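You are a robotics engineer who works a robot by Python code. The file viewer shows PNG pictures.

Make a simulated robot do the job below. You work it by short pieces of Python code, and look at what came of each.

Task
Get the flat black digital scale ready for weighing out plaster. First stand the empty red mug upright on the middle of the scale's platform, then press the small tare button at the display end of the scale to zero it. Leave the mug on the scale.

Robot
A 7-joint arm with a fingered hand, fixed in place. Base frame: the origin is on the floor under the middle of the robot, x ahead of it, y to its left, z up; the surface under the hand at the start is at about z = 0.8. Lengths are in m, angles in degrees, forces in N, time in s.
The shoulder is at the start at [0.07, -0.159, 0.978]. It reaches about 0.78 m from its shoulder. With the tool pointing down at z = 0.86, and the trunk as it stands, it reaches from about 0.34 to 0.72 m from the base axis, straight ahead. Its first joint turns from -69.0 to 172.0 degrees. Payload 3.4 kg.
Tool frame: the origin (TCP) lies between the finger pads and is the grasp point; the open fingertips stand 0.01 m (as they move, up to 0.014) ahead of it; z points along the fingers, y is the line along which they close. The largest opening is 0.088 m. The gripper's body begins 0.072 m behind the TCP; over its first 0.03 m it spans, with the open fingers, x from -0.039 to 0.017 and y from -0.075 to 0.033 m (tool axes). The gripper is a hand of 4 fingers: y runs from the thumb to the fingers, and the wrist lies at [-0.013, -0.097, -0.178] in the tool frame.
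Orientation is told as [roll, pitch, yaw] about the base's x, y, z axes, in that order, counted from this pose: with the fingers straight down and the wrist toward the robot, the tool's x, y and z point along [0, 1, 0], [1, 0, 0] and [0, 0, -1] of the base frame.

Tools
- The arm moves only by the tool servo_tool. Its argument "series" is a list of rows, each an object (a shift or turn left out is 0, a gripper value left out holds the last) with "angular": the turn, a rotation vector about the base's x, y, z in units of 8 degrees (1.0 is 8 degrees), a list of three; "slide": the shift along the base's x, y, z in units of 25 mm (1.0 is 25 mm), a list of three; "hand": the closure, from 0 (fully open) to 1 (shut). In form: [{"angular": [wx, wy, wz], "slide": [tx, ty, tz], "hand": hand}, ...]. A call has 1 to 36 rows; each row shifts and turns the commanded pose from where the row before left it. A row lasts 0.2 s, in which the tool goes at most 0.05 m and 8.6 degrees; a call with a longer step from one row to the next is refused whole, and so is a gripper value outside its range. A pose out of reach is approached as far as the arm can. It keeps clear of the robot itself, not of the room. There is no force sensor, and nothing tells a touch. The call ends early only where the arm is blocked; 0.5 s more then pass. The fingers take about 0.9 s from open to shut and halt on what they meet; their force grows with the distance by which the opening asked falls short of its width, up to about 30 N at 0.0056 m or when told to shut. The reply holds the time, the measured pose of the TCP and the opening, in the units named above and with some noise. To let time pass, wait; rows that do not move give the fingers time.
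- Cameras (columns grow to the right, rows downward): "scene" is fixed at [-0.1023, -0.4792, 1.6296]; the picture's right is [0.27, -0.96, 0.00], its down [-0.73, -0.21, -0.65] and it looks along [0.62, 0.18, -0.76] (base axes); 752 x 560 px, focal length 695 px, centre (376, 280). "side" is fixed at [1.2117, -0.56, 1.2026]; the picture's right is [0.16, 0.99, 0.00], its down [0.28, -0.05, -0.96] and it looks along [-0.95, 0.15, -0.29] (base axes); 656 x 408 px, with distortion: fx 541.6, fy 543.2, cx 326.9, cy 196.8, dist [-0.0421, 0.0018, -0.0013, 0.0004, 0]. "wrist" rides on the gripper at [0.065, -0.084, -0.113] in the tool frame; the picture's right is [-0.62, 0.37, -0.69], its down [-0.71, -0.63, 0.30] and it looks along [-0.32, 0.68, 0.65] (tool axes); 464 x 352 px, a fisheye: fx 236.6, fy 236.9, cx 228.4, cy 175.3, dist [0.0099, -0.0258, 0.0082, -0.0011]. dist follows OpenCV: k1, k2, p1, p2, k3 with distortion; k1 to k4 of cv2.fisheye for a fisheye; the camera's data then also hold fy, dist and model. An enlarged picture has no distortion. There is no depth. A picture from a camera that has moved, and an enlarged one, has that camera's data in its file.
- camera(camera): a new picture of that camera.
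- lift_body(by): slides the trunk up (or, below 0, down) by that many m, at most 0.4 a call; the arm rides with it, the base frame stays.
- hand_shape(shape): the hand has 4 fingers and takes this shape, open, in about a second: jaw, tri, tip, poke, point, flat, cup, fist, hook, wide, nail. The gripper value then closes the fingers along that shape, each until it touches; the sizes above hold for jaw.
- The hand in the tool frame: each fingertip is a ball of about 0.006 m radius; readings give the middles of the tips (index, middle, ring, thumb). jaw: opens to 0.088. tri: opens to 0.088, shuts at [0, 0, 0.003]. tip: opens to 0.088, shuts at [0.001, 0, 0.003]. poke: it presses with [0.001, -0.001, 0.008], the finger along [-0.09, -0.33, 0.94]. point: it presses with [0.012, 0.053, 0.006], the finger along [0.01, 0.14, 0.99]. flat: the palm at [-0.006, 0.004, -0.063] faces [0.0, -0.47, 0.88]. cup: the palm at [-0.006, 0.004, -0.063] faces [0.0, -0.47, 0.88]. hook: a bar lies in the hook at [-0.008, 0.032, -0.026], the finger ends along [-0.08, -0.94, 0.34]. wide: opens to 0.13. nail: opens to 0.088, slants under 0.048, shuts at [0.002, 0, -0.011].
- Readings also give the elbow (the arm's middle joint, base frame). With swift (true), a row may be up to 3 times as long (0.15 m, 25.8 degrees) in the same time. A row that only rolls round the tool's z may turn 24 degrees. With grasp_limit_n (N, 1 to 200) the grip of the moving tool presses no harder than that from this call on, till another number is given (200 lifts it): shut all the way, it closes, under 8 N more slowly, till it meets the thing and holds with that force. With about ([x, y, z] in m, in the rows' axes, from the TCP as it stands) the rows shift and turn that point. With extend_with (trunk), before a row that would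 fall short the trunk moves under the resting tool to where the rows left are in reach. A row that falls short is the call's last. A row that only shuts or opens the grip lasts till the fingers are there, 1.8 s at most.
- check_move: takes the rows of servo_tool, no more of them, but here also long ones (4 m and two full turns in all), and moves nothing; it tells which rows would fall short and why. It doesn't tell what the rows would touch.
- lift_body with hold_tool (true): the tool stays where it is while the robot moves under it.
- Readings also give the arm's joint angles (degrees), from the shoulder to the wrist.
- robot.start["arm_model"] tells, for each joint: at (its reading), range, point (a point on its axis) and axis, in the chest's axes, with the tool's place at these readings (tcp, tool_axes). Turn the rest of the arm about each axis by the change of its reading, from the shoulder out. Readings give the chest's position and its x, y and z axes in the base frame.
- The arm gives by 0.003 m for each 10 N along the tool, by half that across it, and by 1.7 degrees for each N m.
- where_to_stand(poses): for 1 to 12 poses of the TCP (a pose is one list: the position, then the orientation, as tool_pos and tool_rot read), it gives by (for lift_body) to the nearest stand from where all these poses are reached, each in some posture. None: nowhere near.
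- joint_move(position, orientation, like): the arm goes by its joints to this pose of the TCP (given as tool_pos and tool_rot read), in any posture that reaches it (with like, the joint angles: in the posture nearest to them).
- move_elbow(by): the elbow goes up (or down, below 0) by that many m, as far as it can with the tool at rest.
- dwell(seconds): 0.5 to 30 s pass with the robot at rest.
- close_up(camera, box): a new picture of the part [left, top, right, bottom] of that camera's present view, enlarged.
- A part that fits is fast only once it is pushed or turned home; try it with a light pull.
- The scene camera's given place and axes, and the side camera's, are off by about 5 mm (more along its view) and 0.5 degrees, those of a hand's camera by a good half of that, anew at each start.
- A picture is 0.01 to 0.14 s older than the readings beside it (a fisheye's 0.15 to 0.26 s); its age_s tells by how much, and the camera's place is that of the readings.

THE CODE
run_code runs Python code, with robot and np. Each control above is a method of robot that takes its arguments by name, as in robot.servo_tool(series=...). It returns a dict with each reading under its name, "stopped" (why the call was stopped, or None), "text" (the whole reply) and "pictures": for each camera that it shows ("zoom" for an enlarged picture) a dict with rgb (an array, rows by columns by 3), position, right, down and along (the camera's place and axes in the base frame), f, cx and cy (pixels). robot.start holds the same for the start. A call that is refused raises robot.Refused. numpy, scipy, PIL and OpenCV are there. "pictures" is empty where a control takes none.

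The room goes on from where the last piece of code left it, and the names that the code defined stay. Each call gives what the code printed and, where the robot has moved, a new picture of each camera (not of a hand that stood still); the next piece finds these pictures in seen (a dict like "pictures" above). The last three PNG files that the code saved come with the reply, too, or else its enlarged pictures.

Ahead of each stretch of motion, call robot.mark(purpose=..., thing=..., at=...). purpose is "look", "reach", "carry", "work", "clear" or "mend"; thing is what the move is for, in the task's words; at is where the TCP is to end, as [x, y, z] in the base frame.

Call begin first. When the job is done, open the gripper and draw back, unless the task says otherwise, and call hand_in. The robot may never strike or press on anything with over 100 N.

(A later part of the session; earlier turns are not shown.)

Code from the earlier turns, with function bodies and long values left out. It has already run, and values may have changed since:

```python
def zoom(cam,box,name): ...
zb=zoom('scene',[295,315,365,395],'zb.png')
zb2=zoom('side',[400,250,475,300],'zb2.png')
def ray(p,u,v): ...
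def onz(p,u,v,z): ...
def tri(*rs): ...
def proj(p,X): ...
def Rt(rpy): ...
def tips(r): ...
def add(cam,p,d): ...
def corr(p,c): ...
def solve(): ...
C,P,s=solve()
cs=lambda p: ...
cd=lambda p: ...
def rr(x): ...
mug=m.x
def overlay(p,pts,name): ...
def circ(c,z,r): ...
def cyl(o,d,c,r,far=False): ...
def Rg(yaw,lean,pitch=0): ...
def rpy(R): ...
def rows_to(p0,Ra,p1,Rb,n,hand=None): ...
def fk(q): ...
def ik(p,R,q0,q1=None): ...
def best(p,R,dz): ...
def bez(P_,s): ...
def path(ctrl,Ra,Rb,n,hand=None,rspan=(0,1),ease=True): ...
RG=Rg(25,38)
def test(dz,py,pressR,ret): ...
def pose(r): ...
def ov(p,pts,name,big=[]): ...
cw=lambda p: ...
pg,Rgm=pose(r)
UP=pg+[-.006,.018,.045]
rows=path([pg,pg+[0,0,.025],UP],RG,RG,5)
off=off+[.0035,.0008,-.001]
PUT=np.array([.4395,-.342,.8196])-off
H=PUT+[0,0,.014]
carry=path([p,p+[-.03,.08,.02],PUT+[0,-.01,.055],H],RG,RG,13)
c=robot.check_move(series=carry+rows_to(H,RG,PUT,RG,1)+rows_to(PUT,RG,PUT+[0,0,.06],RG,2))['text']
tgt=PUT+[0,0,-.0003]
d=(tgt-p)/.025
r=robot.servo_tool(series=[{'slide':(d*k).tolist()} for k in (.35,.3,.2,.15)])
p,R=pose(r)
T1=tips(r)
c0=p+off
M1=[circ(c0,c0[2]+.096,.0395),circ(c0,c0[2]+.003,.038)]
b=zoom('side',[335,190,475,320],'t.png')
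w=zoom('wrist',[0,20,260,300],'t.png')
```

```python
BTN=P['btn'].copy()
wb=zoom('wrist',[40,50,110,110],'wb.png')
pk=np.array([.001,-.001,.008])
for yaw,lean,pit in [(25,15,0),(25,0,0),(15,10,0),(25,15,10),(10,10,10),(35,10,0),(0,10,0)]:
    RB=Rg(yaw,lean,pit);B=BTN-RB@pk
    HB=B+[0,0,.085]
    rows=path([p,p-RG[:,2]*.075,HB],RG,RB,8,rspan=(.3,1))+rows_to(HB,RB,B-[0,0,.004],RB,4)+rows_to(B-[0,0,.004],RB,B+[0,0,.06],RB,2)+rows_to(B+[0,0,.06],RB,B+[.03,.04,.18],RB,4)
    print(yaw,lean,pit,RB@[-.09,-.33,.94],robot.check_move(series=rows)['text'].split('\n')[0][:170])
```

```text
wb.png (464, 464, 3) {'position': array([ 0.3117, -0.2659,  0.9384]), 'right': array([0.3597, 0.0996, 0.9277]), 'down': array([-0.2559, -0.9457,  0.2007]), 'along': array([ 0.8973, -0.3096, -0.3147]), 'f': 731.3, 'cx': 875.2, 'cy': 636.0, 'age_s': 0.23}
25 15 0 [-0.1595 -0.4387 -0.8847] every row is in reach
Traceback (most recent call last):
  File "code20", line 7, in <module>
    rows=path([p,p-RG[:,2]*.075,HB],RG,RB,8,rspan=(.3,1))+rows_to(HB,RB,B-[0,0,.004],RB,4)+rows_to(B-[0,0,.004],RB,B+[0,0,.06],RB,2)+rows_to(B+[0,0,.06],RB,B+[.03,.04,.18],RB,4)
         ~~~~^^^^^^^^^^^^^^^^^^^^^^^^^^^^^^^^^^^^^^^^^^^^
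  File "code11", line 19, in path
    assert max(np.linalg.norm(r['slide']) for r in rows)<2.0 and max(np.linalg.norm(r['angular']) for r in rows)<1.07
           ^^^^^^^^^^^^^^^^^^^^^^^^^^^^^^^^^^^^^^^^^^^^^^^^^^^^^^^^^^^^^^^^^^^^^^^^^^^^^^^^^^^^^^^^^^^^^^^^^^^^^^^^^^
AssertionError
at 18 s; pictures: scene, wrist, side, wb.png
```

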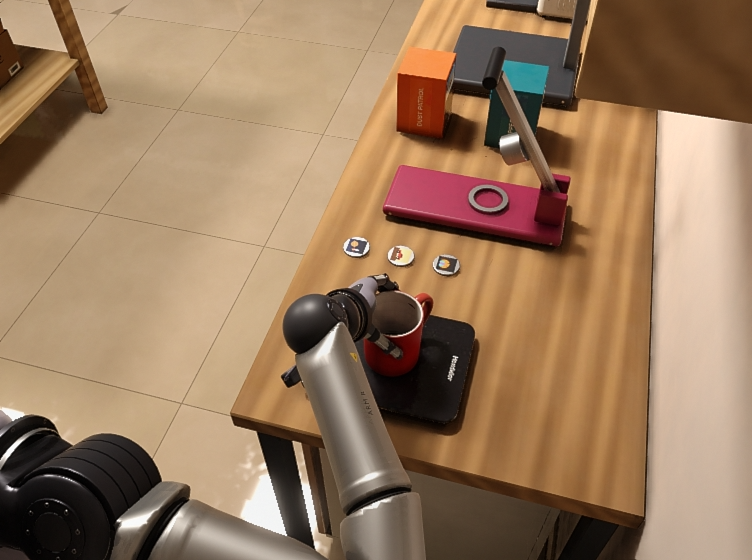

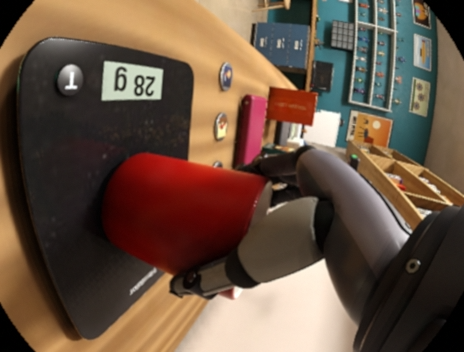

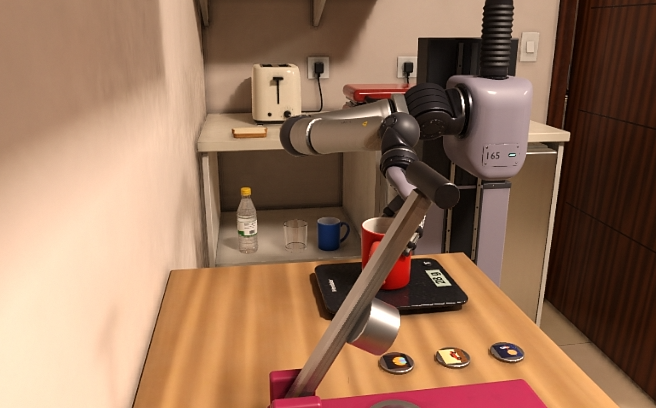

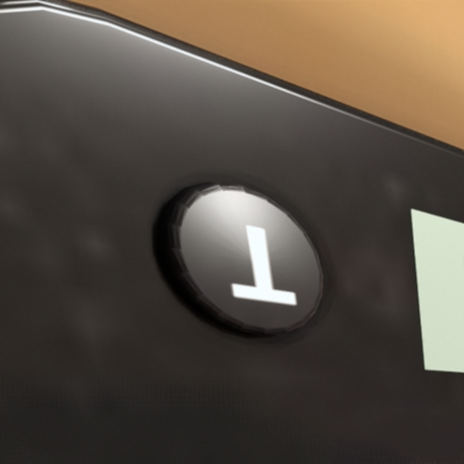

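```python
print('btn from wrist',onz(cw(wb),252,259,.8222),tri(ray(cw(wb),252,259),ray(cs(zb),306,395),ray(cd(zb2),240,105)))
print('d4',onz(cw(wb),411,208,.8196),P['d4'],'d3',onz(cw(wb),425,369,.8196),P['d3'])
for yaw,lean,pit in [(25,15,0),(25,5,0),(15,10,0),(25,10,10),(25,10,-10),(35,10,0)]:
    RB=Rg(yaw,lean,pit);B=BTN-RB@pk
    HB=B+[0,0,.085]
    rows=path([p,p-RG[:,2]*.075,HB],RG,RB,10,rspan=(.3,1))+rows_to(HB,RB,B-[0,0,.004],RB,4)+rows_to(B-[0,0,.004],RB,B+[0,0,.06],RB,2)+rows_to(B+[0,0,.06],RB,B+[.03,.04,.18],RB,4)
    print(yaw,lean,pit,RB@[-.09,-.33,.94],robot.check_move(series=rows)['text'].split('\n')[0][:170])
```

```text
btn from wrist [ 0.3841 -0.2539  0.8222] (array([ 0.385 , -0.2538,  0.822 ]), [0.0006016935461842899, 0.0006217977805439833, 5.0456422830909635e-05])
d4 [ 0.41   -0.2417  0.8196] [ 0.4106 -0.2417  0.8196] d3 [ 0.4101 -0.266   0.8196] [ 0.4105 -0.2656  0.8197]
25 15 0 [-0.1595 -0.4387 -0.8847] every row is in reach
25 5 0 [-0.2266 -0.295  -0.9286] every row is in reach
15 10 0 [-0.2536 -0.3287 -0.9101] every row is in reach
25 10 10 [-0.3413 -0.4233 -0.8396] every row is in reach
25 10 -10 [-0.037  -0.3034 -0.9525] every row is in reach
35 10 0 [-0.1259 -0.3956 -0.9101] every row is in reach
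at 18 s; pictures: scene, wrist, side
```

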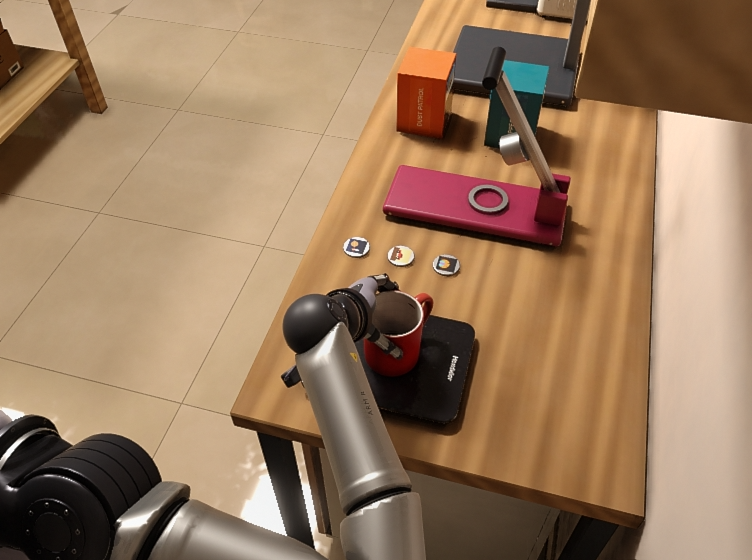

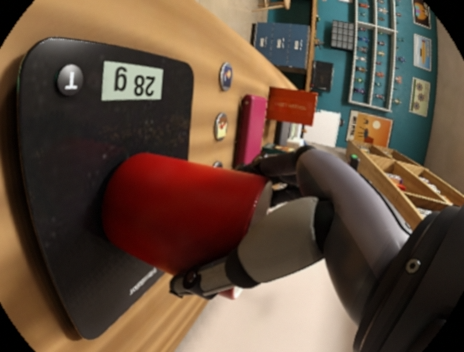

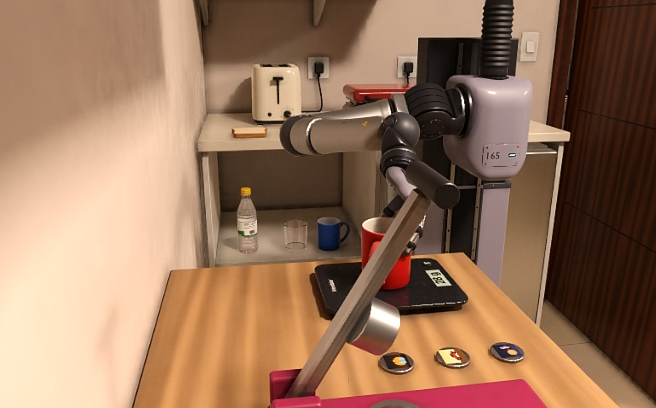

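```python
BTN=np.array([.3848,-.2538,.8221])
RB=Rg(25,10,0);B=BTN-RB@pk;HB=B+[0,0,.09]
r=robot.servo_tool(series=[{'slide':[0,0,-.04]}])
robot.mark(purpose='clear',thing='empty red mug',at=HB.tolist())
r=robot.servo_tool(series=[{'hand':.3},{'hand':.2},{'hand':.05}]);print(r['text'])
p,R=pose(r)
if r['finger_gap']>.11:
    rows=path([p,p-RG[:,2]*.075,HB],RG,RB,9,rspan=(.25,1))
    c=robot.check_move(series=rows)['text'];print(c)
    if c.startswith('every'):
        r=robot.servo_tool(series=rows);print(r['text'])
```

```text
t: 24.9
tool_pos: [0.4389, -0.339, 0.8865]
tool_rot: [-38.0, 0.2, 24.9]
finger_gap: 0.1237
shape: wide
fingertips: [[0.0043, 0.0668, -0.0083], [-0.0095, 0.0681, -0.0074], [-0.023, 0.0675, -0.012], [-0.0005, -0.0678, -0.0098]]
joint angles: [141.2, 103.0, 43.0, 135.1, -135.3, -67.6, 2.9]
elbow: [0.0575, -0.436, 0.9877]
joints allow a turn about the tool's z of: [30.0, -210.0]
trunk travel left (down, up): [-0.66, 0.18]
chest position: [0.0009, -0.0022, 1.037]
chest axes: [[1.0, 0.0, 0.0], [0.0, 1.0, 0.0017], [0.0, -0.0017, 1.0]]
every row is in reach
fingertips at the last pose, as now bent (base frame): [[0.443, -0.221, 0.928], [0.45, -0.234, 0.93], [0.455, -0.245, 0.936], [0.322, -0.282, 0.931]]
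t: 27.8
tool_pos: [0.3844, -0.2562, 0.9214]
tool_rot: [-10.2, 0.3, 24.9]
finger_gap: 0.1238
shape: wide
fingertips: [[0.0043, 0.0668, -0.0083], [-0.0095, 0.0681, -0.0074], [-0.023, 0.0675, -0.012], [-0.0005, -0.0678, -0.0098]]
joint angles: [148.6, 102.0, 50.5, 138.4, -101.3, -76.7, 12.1]
elbow: [0.0657, -0.4379, 0.9953]
joints allow a turn about the tool's z of: [20.0, -200.0]
trunk travel left (down, up): [-0.66, 0.18]
chest position: [0.0008, -0.0021, 1.037]
chest axes: [[1.0, 0.0, 0.0001], [0.0, 1.0, 0.0017], [-0.0001, -0.0017, 1.0]]
at 28 s; pictures: scene, wrist, side
```

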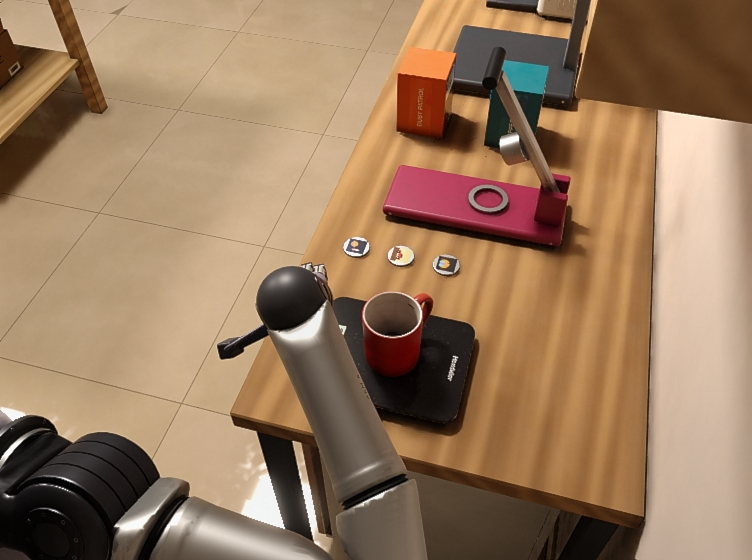

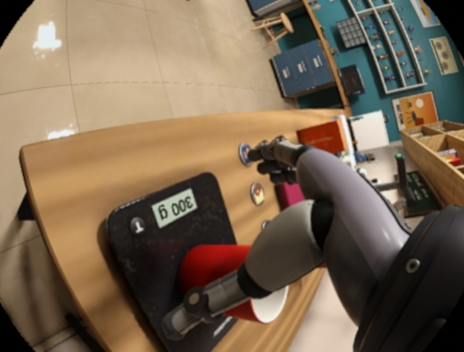

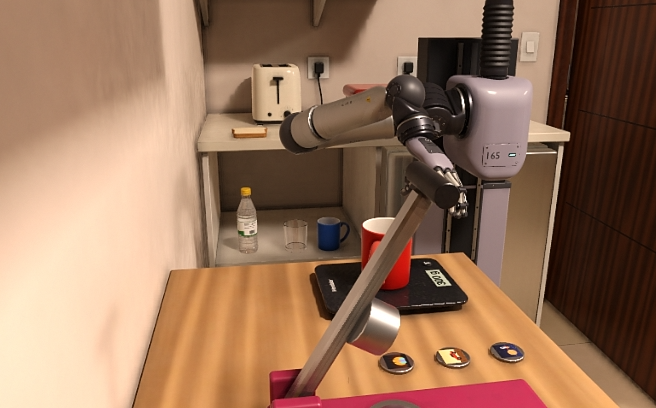

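```python
a=zoom('scene',[320,275,490,435],'t.png')
M2=[circ([.4395,-.3402],.9156,.0395),circ([.4395,-.3402],.8226,.038),[[.4395+dx,-.3402+dy,.8196] for dx in np.linspace(-.0845,.0845,20) for dy in(-.1085,.1085)],[[.4395+dx,-.3402+dy,.8196] for dy in np.linspace(-.1085,.1085,20) for dx in(-.0845,.0845)]]
ov(cs(a),M2,'o1.png')
robot.mark(purpose='reach',thing='tare button',at=(B+[0,0,.012]).tolist())
r=robot.hand_shape(shape='poke');print(r['text']);print(tips(r))
w=zoom('wrist',[100,130,330,340],'o3.png')
```

```text
t.png (560, 752, 3) {'position': array([-0.1023, -0.4792,  1.6296]), 'right': array([ 0.2715, -0.9624,  0.    ]), 'down': array([-0.7333, -0.2069, -0.6477]), 'along': array([ 0.6234,  0.1759, -0.7619]), 'f': 2433.0, 'cx': 274.5, 'cy': 17.5, 'age_s': 0.052}
t: 29.4
tool_pos: [0.3844, -0.2563, 0.9213]
tool_rot: [-10.2, 0.3, 24.9]
finger_gap: 0.0
shape: poke
fingertips: [[0.0018, 0.0034, 0.0034], [-0.0072, -0.0026, -0.0365], [-0.0215, -0.0055, -0.0422], [0.0092, -0.0001, -0.0303]]
joint angles: [148.6, 102.1, 50.5, 138.4, -101.3, -76.6, 12.1]
elbow: [0.0657, -0.4379, 0.9953]
trunk travel left (down, up): [-0.66, 0.18]
chest position: [0.0008, -0.0021, 1.037]
chest axes: [[1.0, 0.0, 0.0001], [0.0, 1.0, 0.0017], [-0.0001, -0.0017, 1.0]]
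[[ 0.387  -0.2538  0.9176]
 [ 0.3825 -0.2579  0.9585]
 [ 0.3854 -0.2709  0.9667]
 [ 0.3784 -0.2432  0.9495]]
o3.png (464, 464, 3) {'position': array([ 0.2734, -0.2136,  1.0214]), 'right': array([ 0.5434, -0.2861,  0.7892]), 'down': array([-0.2531, -0.9522, -0.1709]), 'along': array([ 0.8004, -0.1068, -0.5899]), 'f': 352.6, 'cx': 265.4, 'cy': 99.7, 'age_s': 0.219}
at 29 s; pictures: scene, wrist, side, t.png, o1.png, o3.png
```

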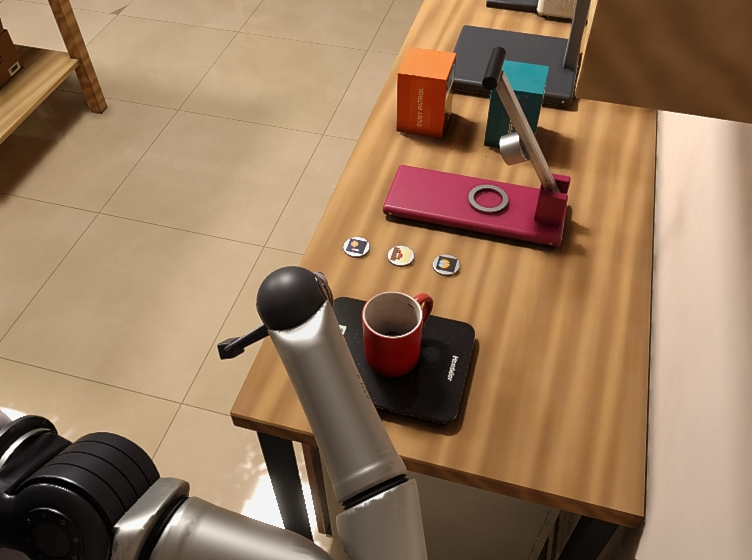

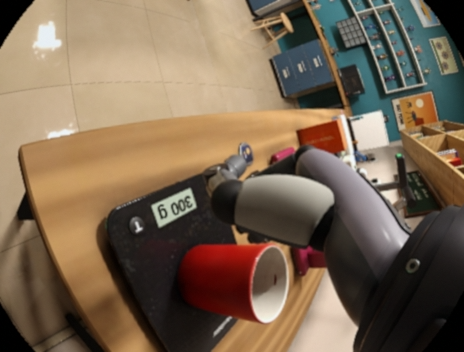

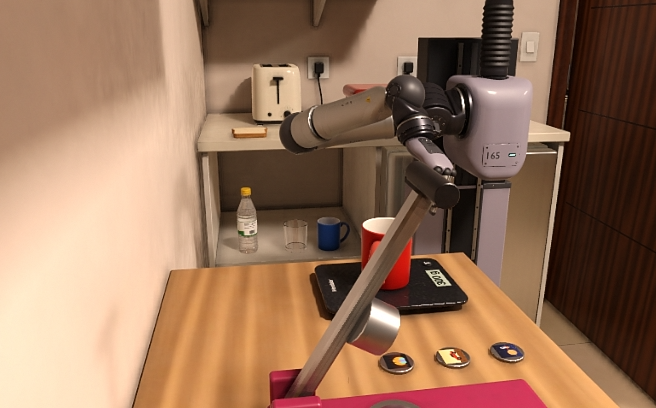

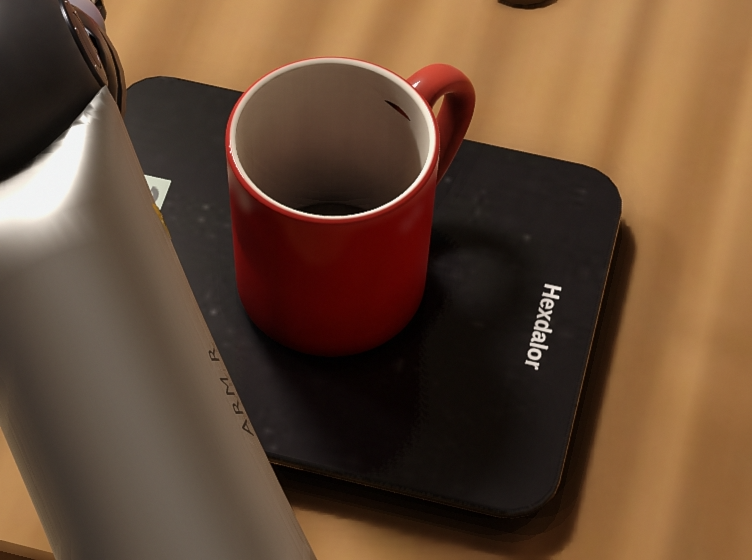

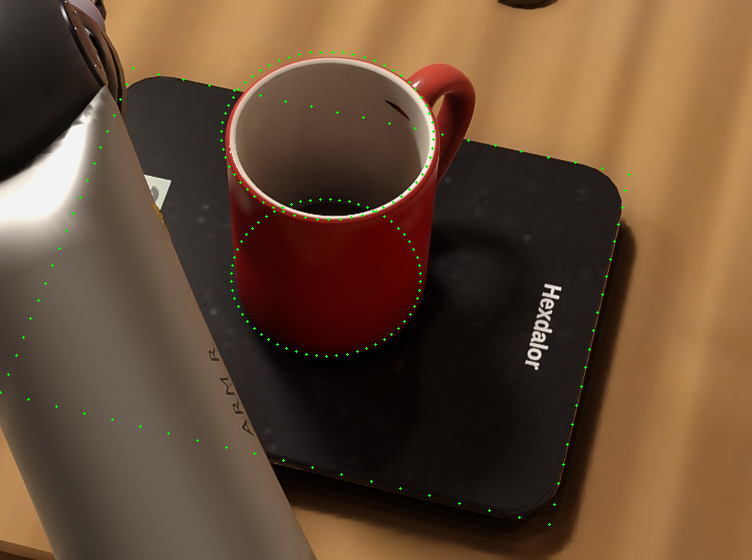

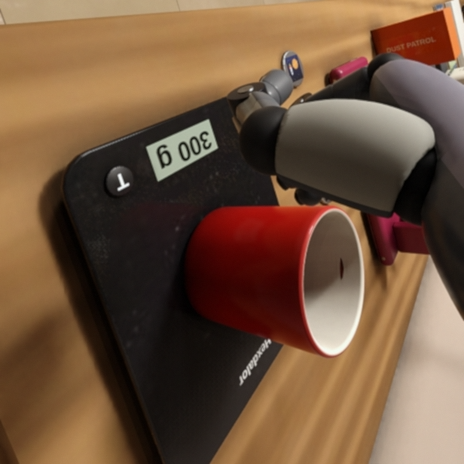

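```python
p,R=pose(r);tip=tips(r)[0]
goal=p+(BTN+[0,0,.006+.008]-tip)
rows=path([p,goal],R,R,6)
c=robot.check_move(series=rows+rows_to(goal,R,goal-[0,0,.013],R,2))['text'];print(c)
if c.startswith('every'):
    r=robot.servo_tool(series=rows);print(r['text']);T1=tips(r);print(T1[0])
    b=zoom('side',[395,225,475,300],'t.png');w=zoom('wrist',[140,130,280,260],'t.png')
    Mb=[circ(BTN,BTN[2],.009)]
    ov(cd(b),Mb,'o2.png',T1[:1]);ov(cw(w),Mb,'o3.png',T1[:1])
```

```text
every row is in reach
fingertips at the last pose, as now bent (base frame): [[0.385, -0.252, 0.822], [0.381, -0.256, 0.864], [0.383, -0.269, 0.872], [0.376, -0.242, 0.855]]
t: 31.2
tool_pos: [0.3812, -0.2542, 0.8389]
tool_rot: [-10.2, 0.3, 24.9]
finger_gap: 0.0
shape: poke
fingertips: [[0.0007, 0.0006, 0.0015], [-0.0069, -0.0028, -0.0389], [-0.0212, -0.0056, -0.0449], [0.0049, -0.003, -0.0338]]
joint angles: [142.7, 109.2, 38.5, 140.3, -116.9, -67.3, 10.8]
elbow: [0.0428, -0.4257, 0.9646]
joints allow a turn about the tool's z of: [10.0, -210.0]
trunk travel left (down, up): [-0.66, 0.18]
chest position: [0.0001, -0.0016, 1.0389]
chest axes: [[1.0, 0.0, 0.0001], [0.0, 1.0, 0.0016], [-0.0001, -0.0016, 1.0]]
[ 0.3816 -0.2536  0.8373]
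t.png (412, 656, 3) {'position': array([ 1.2117, -0.56  ,  1.2026]), 'right': array([0.1568, 0.9876, 0.    ]), 'down': array([ 0.2838, -0.0451, -0.9578]), 'along': array([-0.946 ,  0.1502, -0.2874]), 'f': 2957.1, 'cx': -264.3, 'cy': -153.6, 'age_s': 0.053}
t.png (464, 464, 3) {'position': array([ 0.2702, -0.2123,  0.9398]), 'right': array([ 0.5441, -0.2868,  0.7884]), 'down': array([-0.2537, -0.952 , -0.1712]), 'along': array([ 0.7997, -0.1069, -0.5909]), 'f': 722.5, 'cx': 296.5, 'cy': 163.1, 'age_s': 0.22}
at 31 s; pictures: scene, wrist, side, t.png, o2.png, o3.png
```

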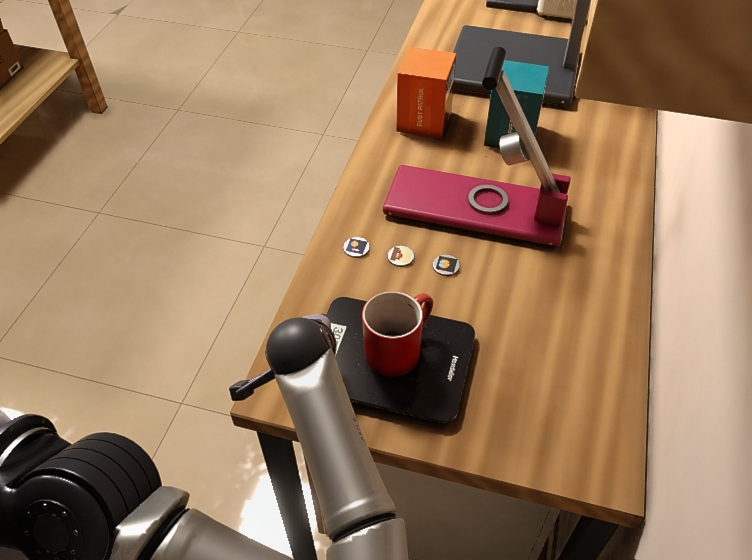

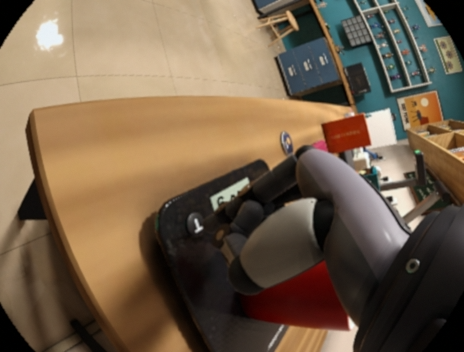

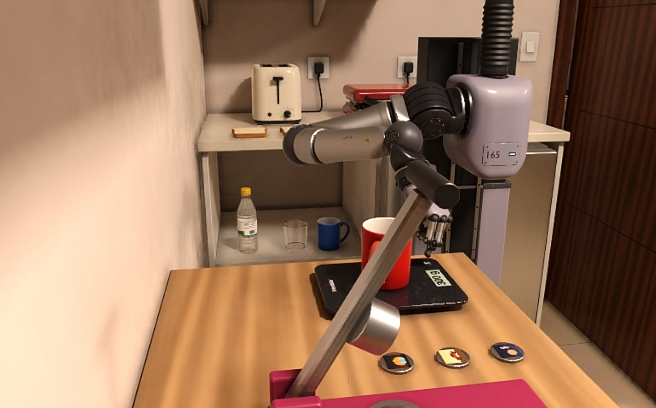

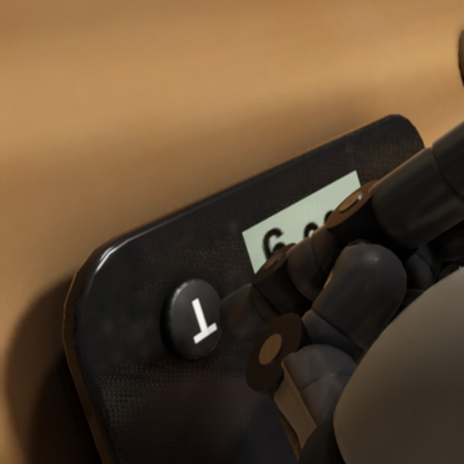

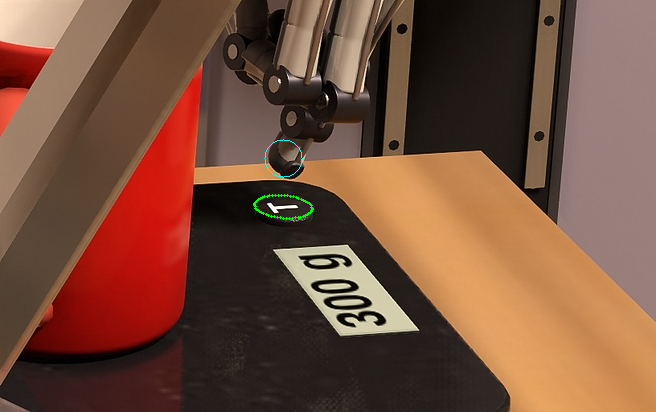

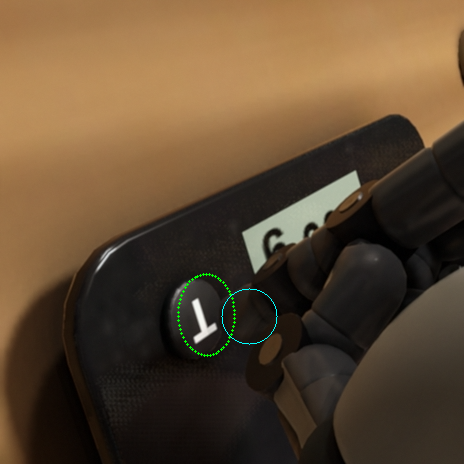

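```python
p,R=pose(r);tip=tips(r)[0]
d=BTN+[-.0005,0,.006]-tip;print(d)
dep=.0045
robot.mark(purpose='work',thing='tare button',at=(p+d-[0,0,dep]).tolist())
S_=lambda v:{'slide':(np.array(v)/.025).tolist()}
rows=[S_([d[0],d[1],d[2]*.5]),S_([0,0,d[2]*.5]),S_([0,0,-dep*.6]),S_([0,0,-dep*.4]),S_([0,0,0]),S_([0,0,0]),S_([0,0,.006]),S_([0,0,.012]),S_([0,0,.012])]
r=robot.servo_tool(series=rows);print(r['text']);print(tips(r)[0])
b=zoom('side',[395,225,475,300],'o2.png')
```

```text
[ 0.0027 -0.0002 -0.0092]
t: 33.5
tool_pos: [0.3845, -0.2551, 0.8548]
tool_rot: [-10.2, 0.3, 24.9]
finger_gap: 0.0
shape: poke
fingertips: [[0.002, -0.0014, 0.0014], [-0.0069, -0.0028, -0.0389], [-0.0212, -0.0056, -0.0449], [0.0055, -0.0029, -0.0355]]
joint angles: [143.6, 107.8, 41.0, 140.0, -113.9, -68.9, 11.0]
elbow: [0.0476, -0.4306, 0.9714]
joints allow a turn about the tool's z of: [10.0, -200.0]
trunk travel left (down, up): [-0.66, 0.18]
chest position: [0.0001, -0.0016, 1.0389]
chest axes: [[1.0, 0.0, 0.0001], [0.0, 1.0, 0.0016], [-0.0001, -0.0016, 1.0]]
[ 0.3825 -0.2541  0.8531]
o2.png (412, 656, 3) {'position': array([ 1.2117, -0.56  ,  1.2026]), 'right': array([0.1568, 0.9876, 0.    ]), 'down': array([ 0.2838, -0.0451, -0.9578]), 'along': array([-0.946 ,  0.1502, -0.2874]), 'f': 2957.1, 'cx': -264.3, 'cy': -153.6, 'age_s': 0.038}
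at 34 s; pictures: scene, wrist, side, o2.png
```

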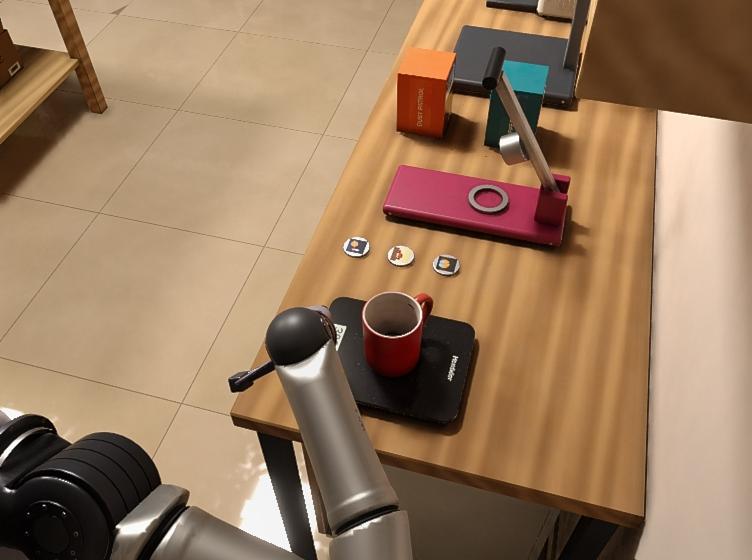

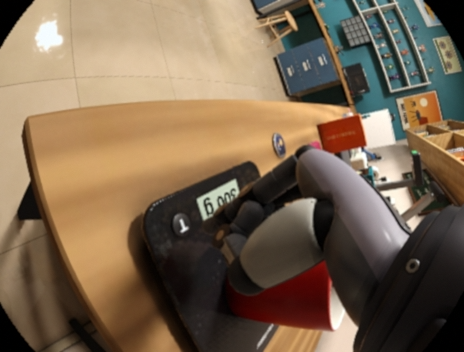

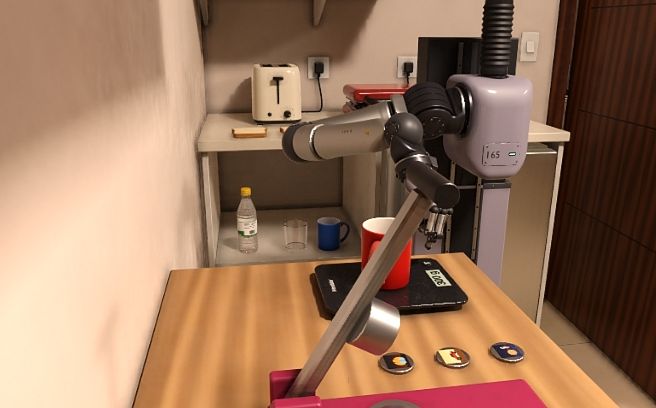

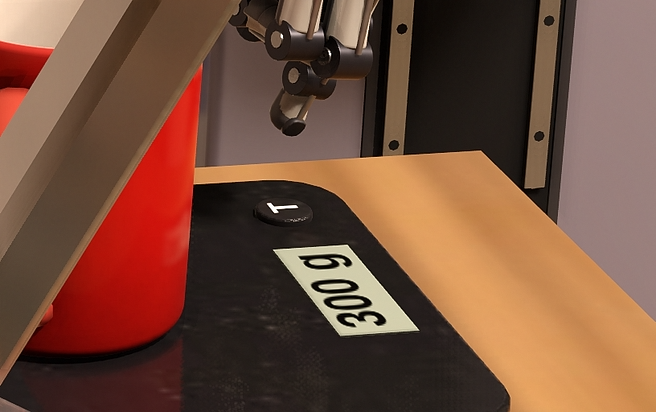

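```python
r=robot.dwell(seconds=1.5);print(r['text']);print(tips(r)[0])
b=zoom('side',[395,225,475,300],'o2.png')
```

```text
t: 35.0
tool_pos: [0.3845, -0.2551, 0.8547]
tool_rot: [-10.2, 0.3, 24.9]
finger_gap: 0.0
shape: poke
fingertips: [[0.0026, 0.0002, 0.0015], [-0.0069, -0.0028, -0.0389], [-0.0212, -0.0056, -0.0449], [0.0055, -0.0029, -0.0355]]
joint angles: [143.6, 107.8, 40.9, 140.0, -113.9, -68.9, 11.0]
elbow: [0.0476, -0.4306, 0.9714]
trunk travel left (down, up): [-0.66, 0.18]
chest position: [0.0001, -0.0016, 1.0389]
chest axes: [[1.0, 0.0, 0.0001], [0.0, 1.0, 0.0016], [-0.0001, -0.0016, 1.0]]
[ 0.3837 -0.2529  0.8528]
o2.png (412, 656, 3) {'position': array([ 1.2117, -0.56  ,  1.2026]), 'right': array([0.1568, 0.9876, 0.    ]), 'down': array([ 0.2838, -0.0451, -0.9578]), 'along': array([-0.946 ,  0.1502, -0.2874]), 'f': 2957.1, 'cx': -264.3, 'cy': -153.6, 'age_s': 0.039}
at 35 s; pictures: scene, wrist, side, o2.png
```

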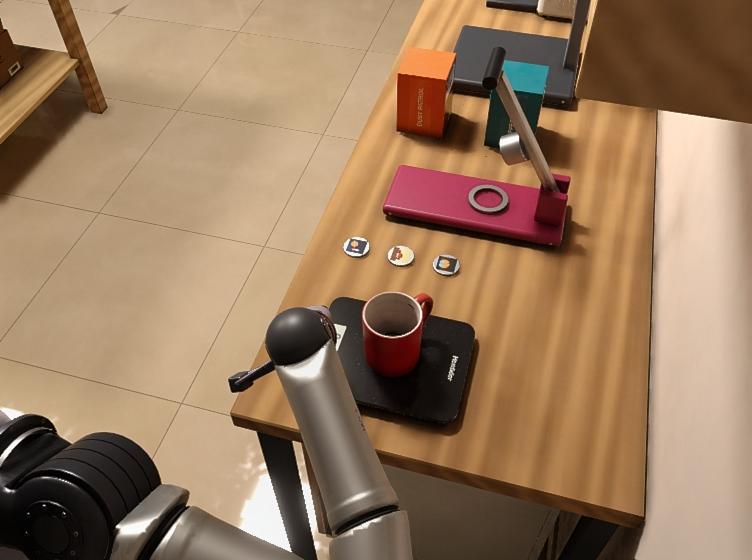

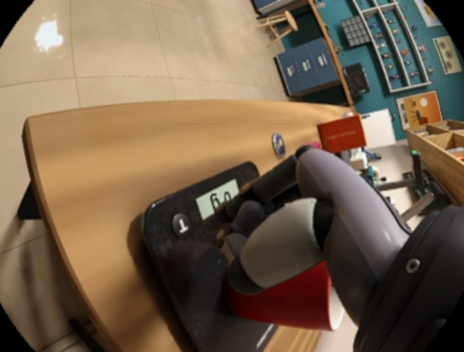

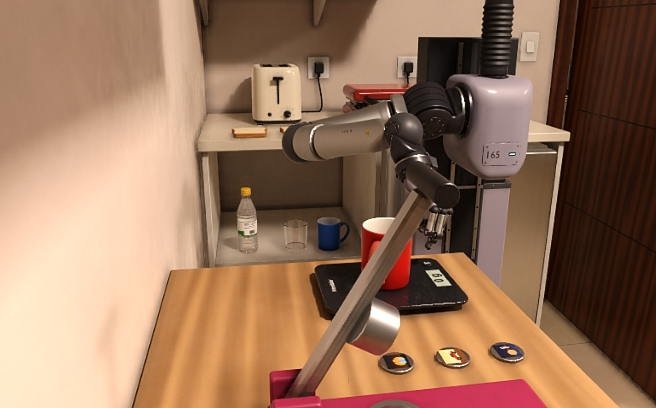

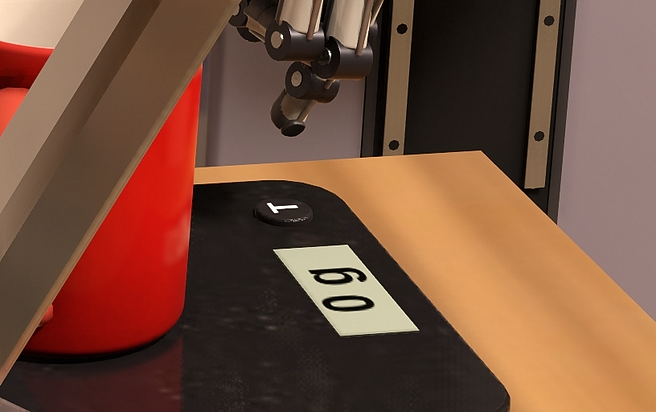

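```python
p,R=pose(r)
END=np.array([.42,-.20,1.0])
rows=path([p,p+[0,0,.08],END],R,R,7)
c=robot.check_move(series=rows)['text'];print(c)
if c.startswith('every'):
    robot.mark(purpose='clear',thing='tare button',at=END.tolist())
    r=robot.servo_tool(series=rows)
    r=robot.hand_shape(shape='jaw');print(r['text'])
    b=zoom('side',[305,200,475,330],'o2.png');a=zoom('scene',[290,275,490,435],'o1.png')
```

```text
every row is in reach
fingertips at the last pose, as now bent (base frame): [[0.42, -0.198, 0.998], [0.418, -0.201, 1.04], [0.421, -0.214, 1.05], [0.413, -0.191, 1.034]]
t: 37.8
tool_pos: [0.4202, -0.2001, 1.0012]
tool_rot: [-10.2, 0.3, 25.1]
finger_gap: 0.081
shape: jaw
fingertips: [[0.0054, 0.0474, 0.0027], [-0.0087, 0.0456, 0.0037], [-0.0226, 0.0418, 0.0016], [0.0007, -0.0476, 0.0023]]
joint angles: [151.1, 76.6, 55.4, 128.8, -88.2, -72.3, 23.7]
elbow: [0.1246, -0.4261, 1.1051]
trunk travel left (down, up): [-0.66, 0.18]
chest position: [-0.0002, -0.0024, 1.0371]
chest axes: [[1.0, 0.0, -0.0001], [0.0, 1.0, 0.0015], [0.0001, -0.0015, 1.0]]
o2.png (412, 656, 3) {'position': array([ 1.2117, -0.56  ,  1.2026]), 'right': array([0.1568, 0.9876, 0.    ]), 'down': array([ 0.2838, -0.0451, -0.9578]), 'along': array([-0.946 ,  0.1502, -0.2874]), 'f': 1706.9, 'cx': 127.7, 'cy': -10.1, 'age_s': 0.04}
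o1.png (560, 752, 3) {'position': array([-0.1023, -0.4792,  1.6296]), 'right': array([ 0.2715, -0.9624,  0.    ]), 'down': array([-0.7333, -0.2069, -0.6477]), 'along': array([ 0.6234,  0.1759, -0.7619]), 'f': 2433.0, 'cx': 327.0, 'cy': 17.5, 'age_s': 0.034}
at 38 s; pictures: scene, wrist, side, o2.png, o1.png
```

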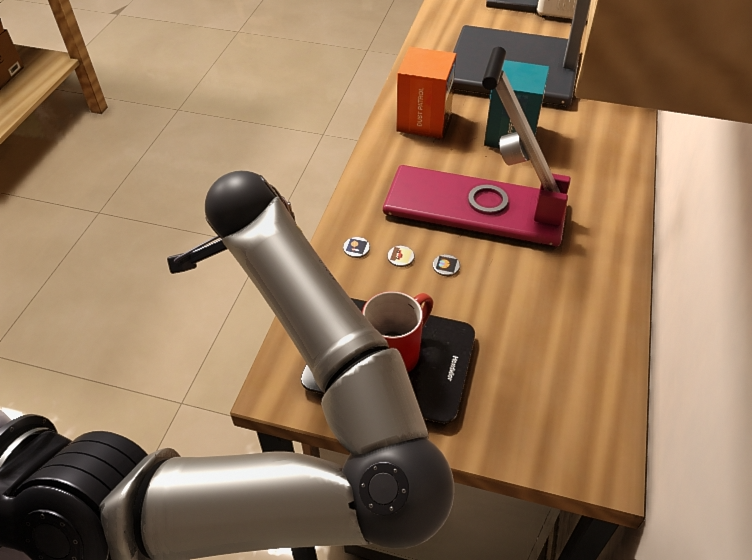

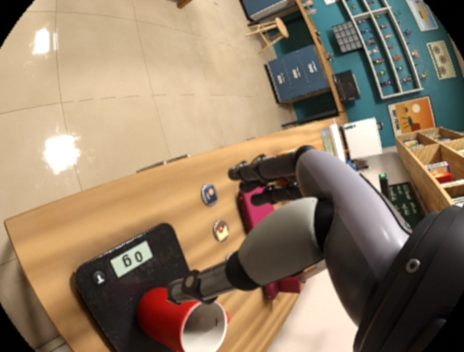

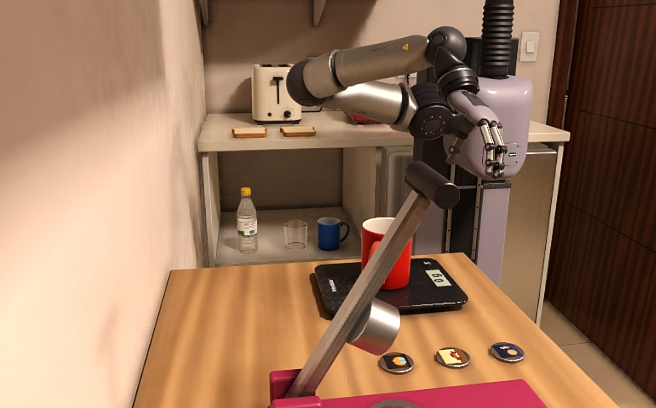

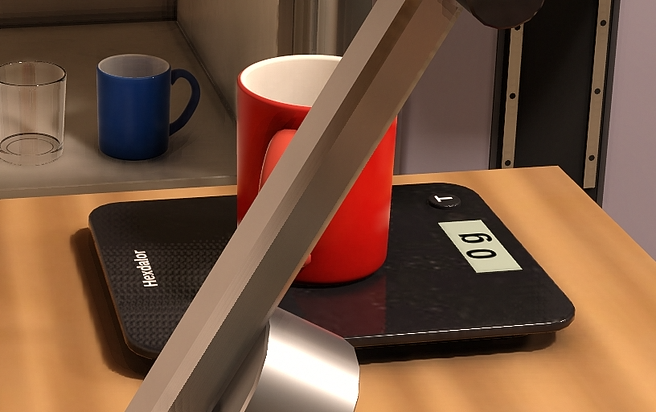

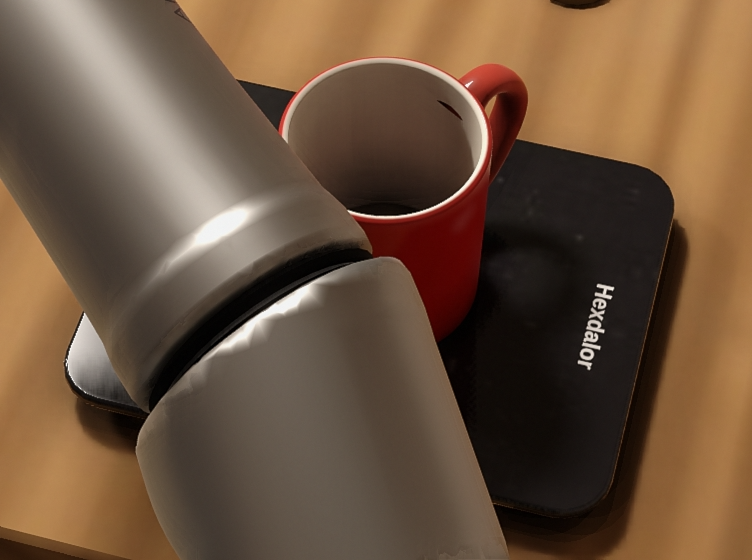

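Request:
hand_in()

```text
Handed in.
```

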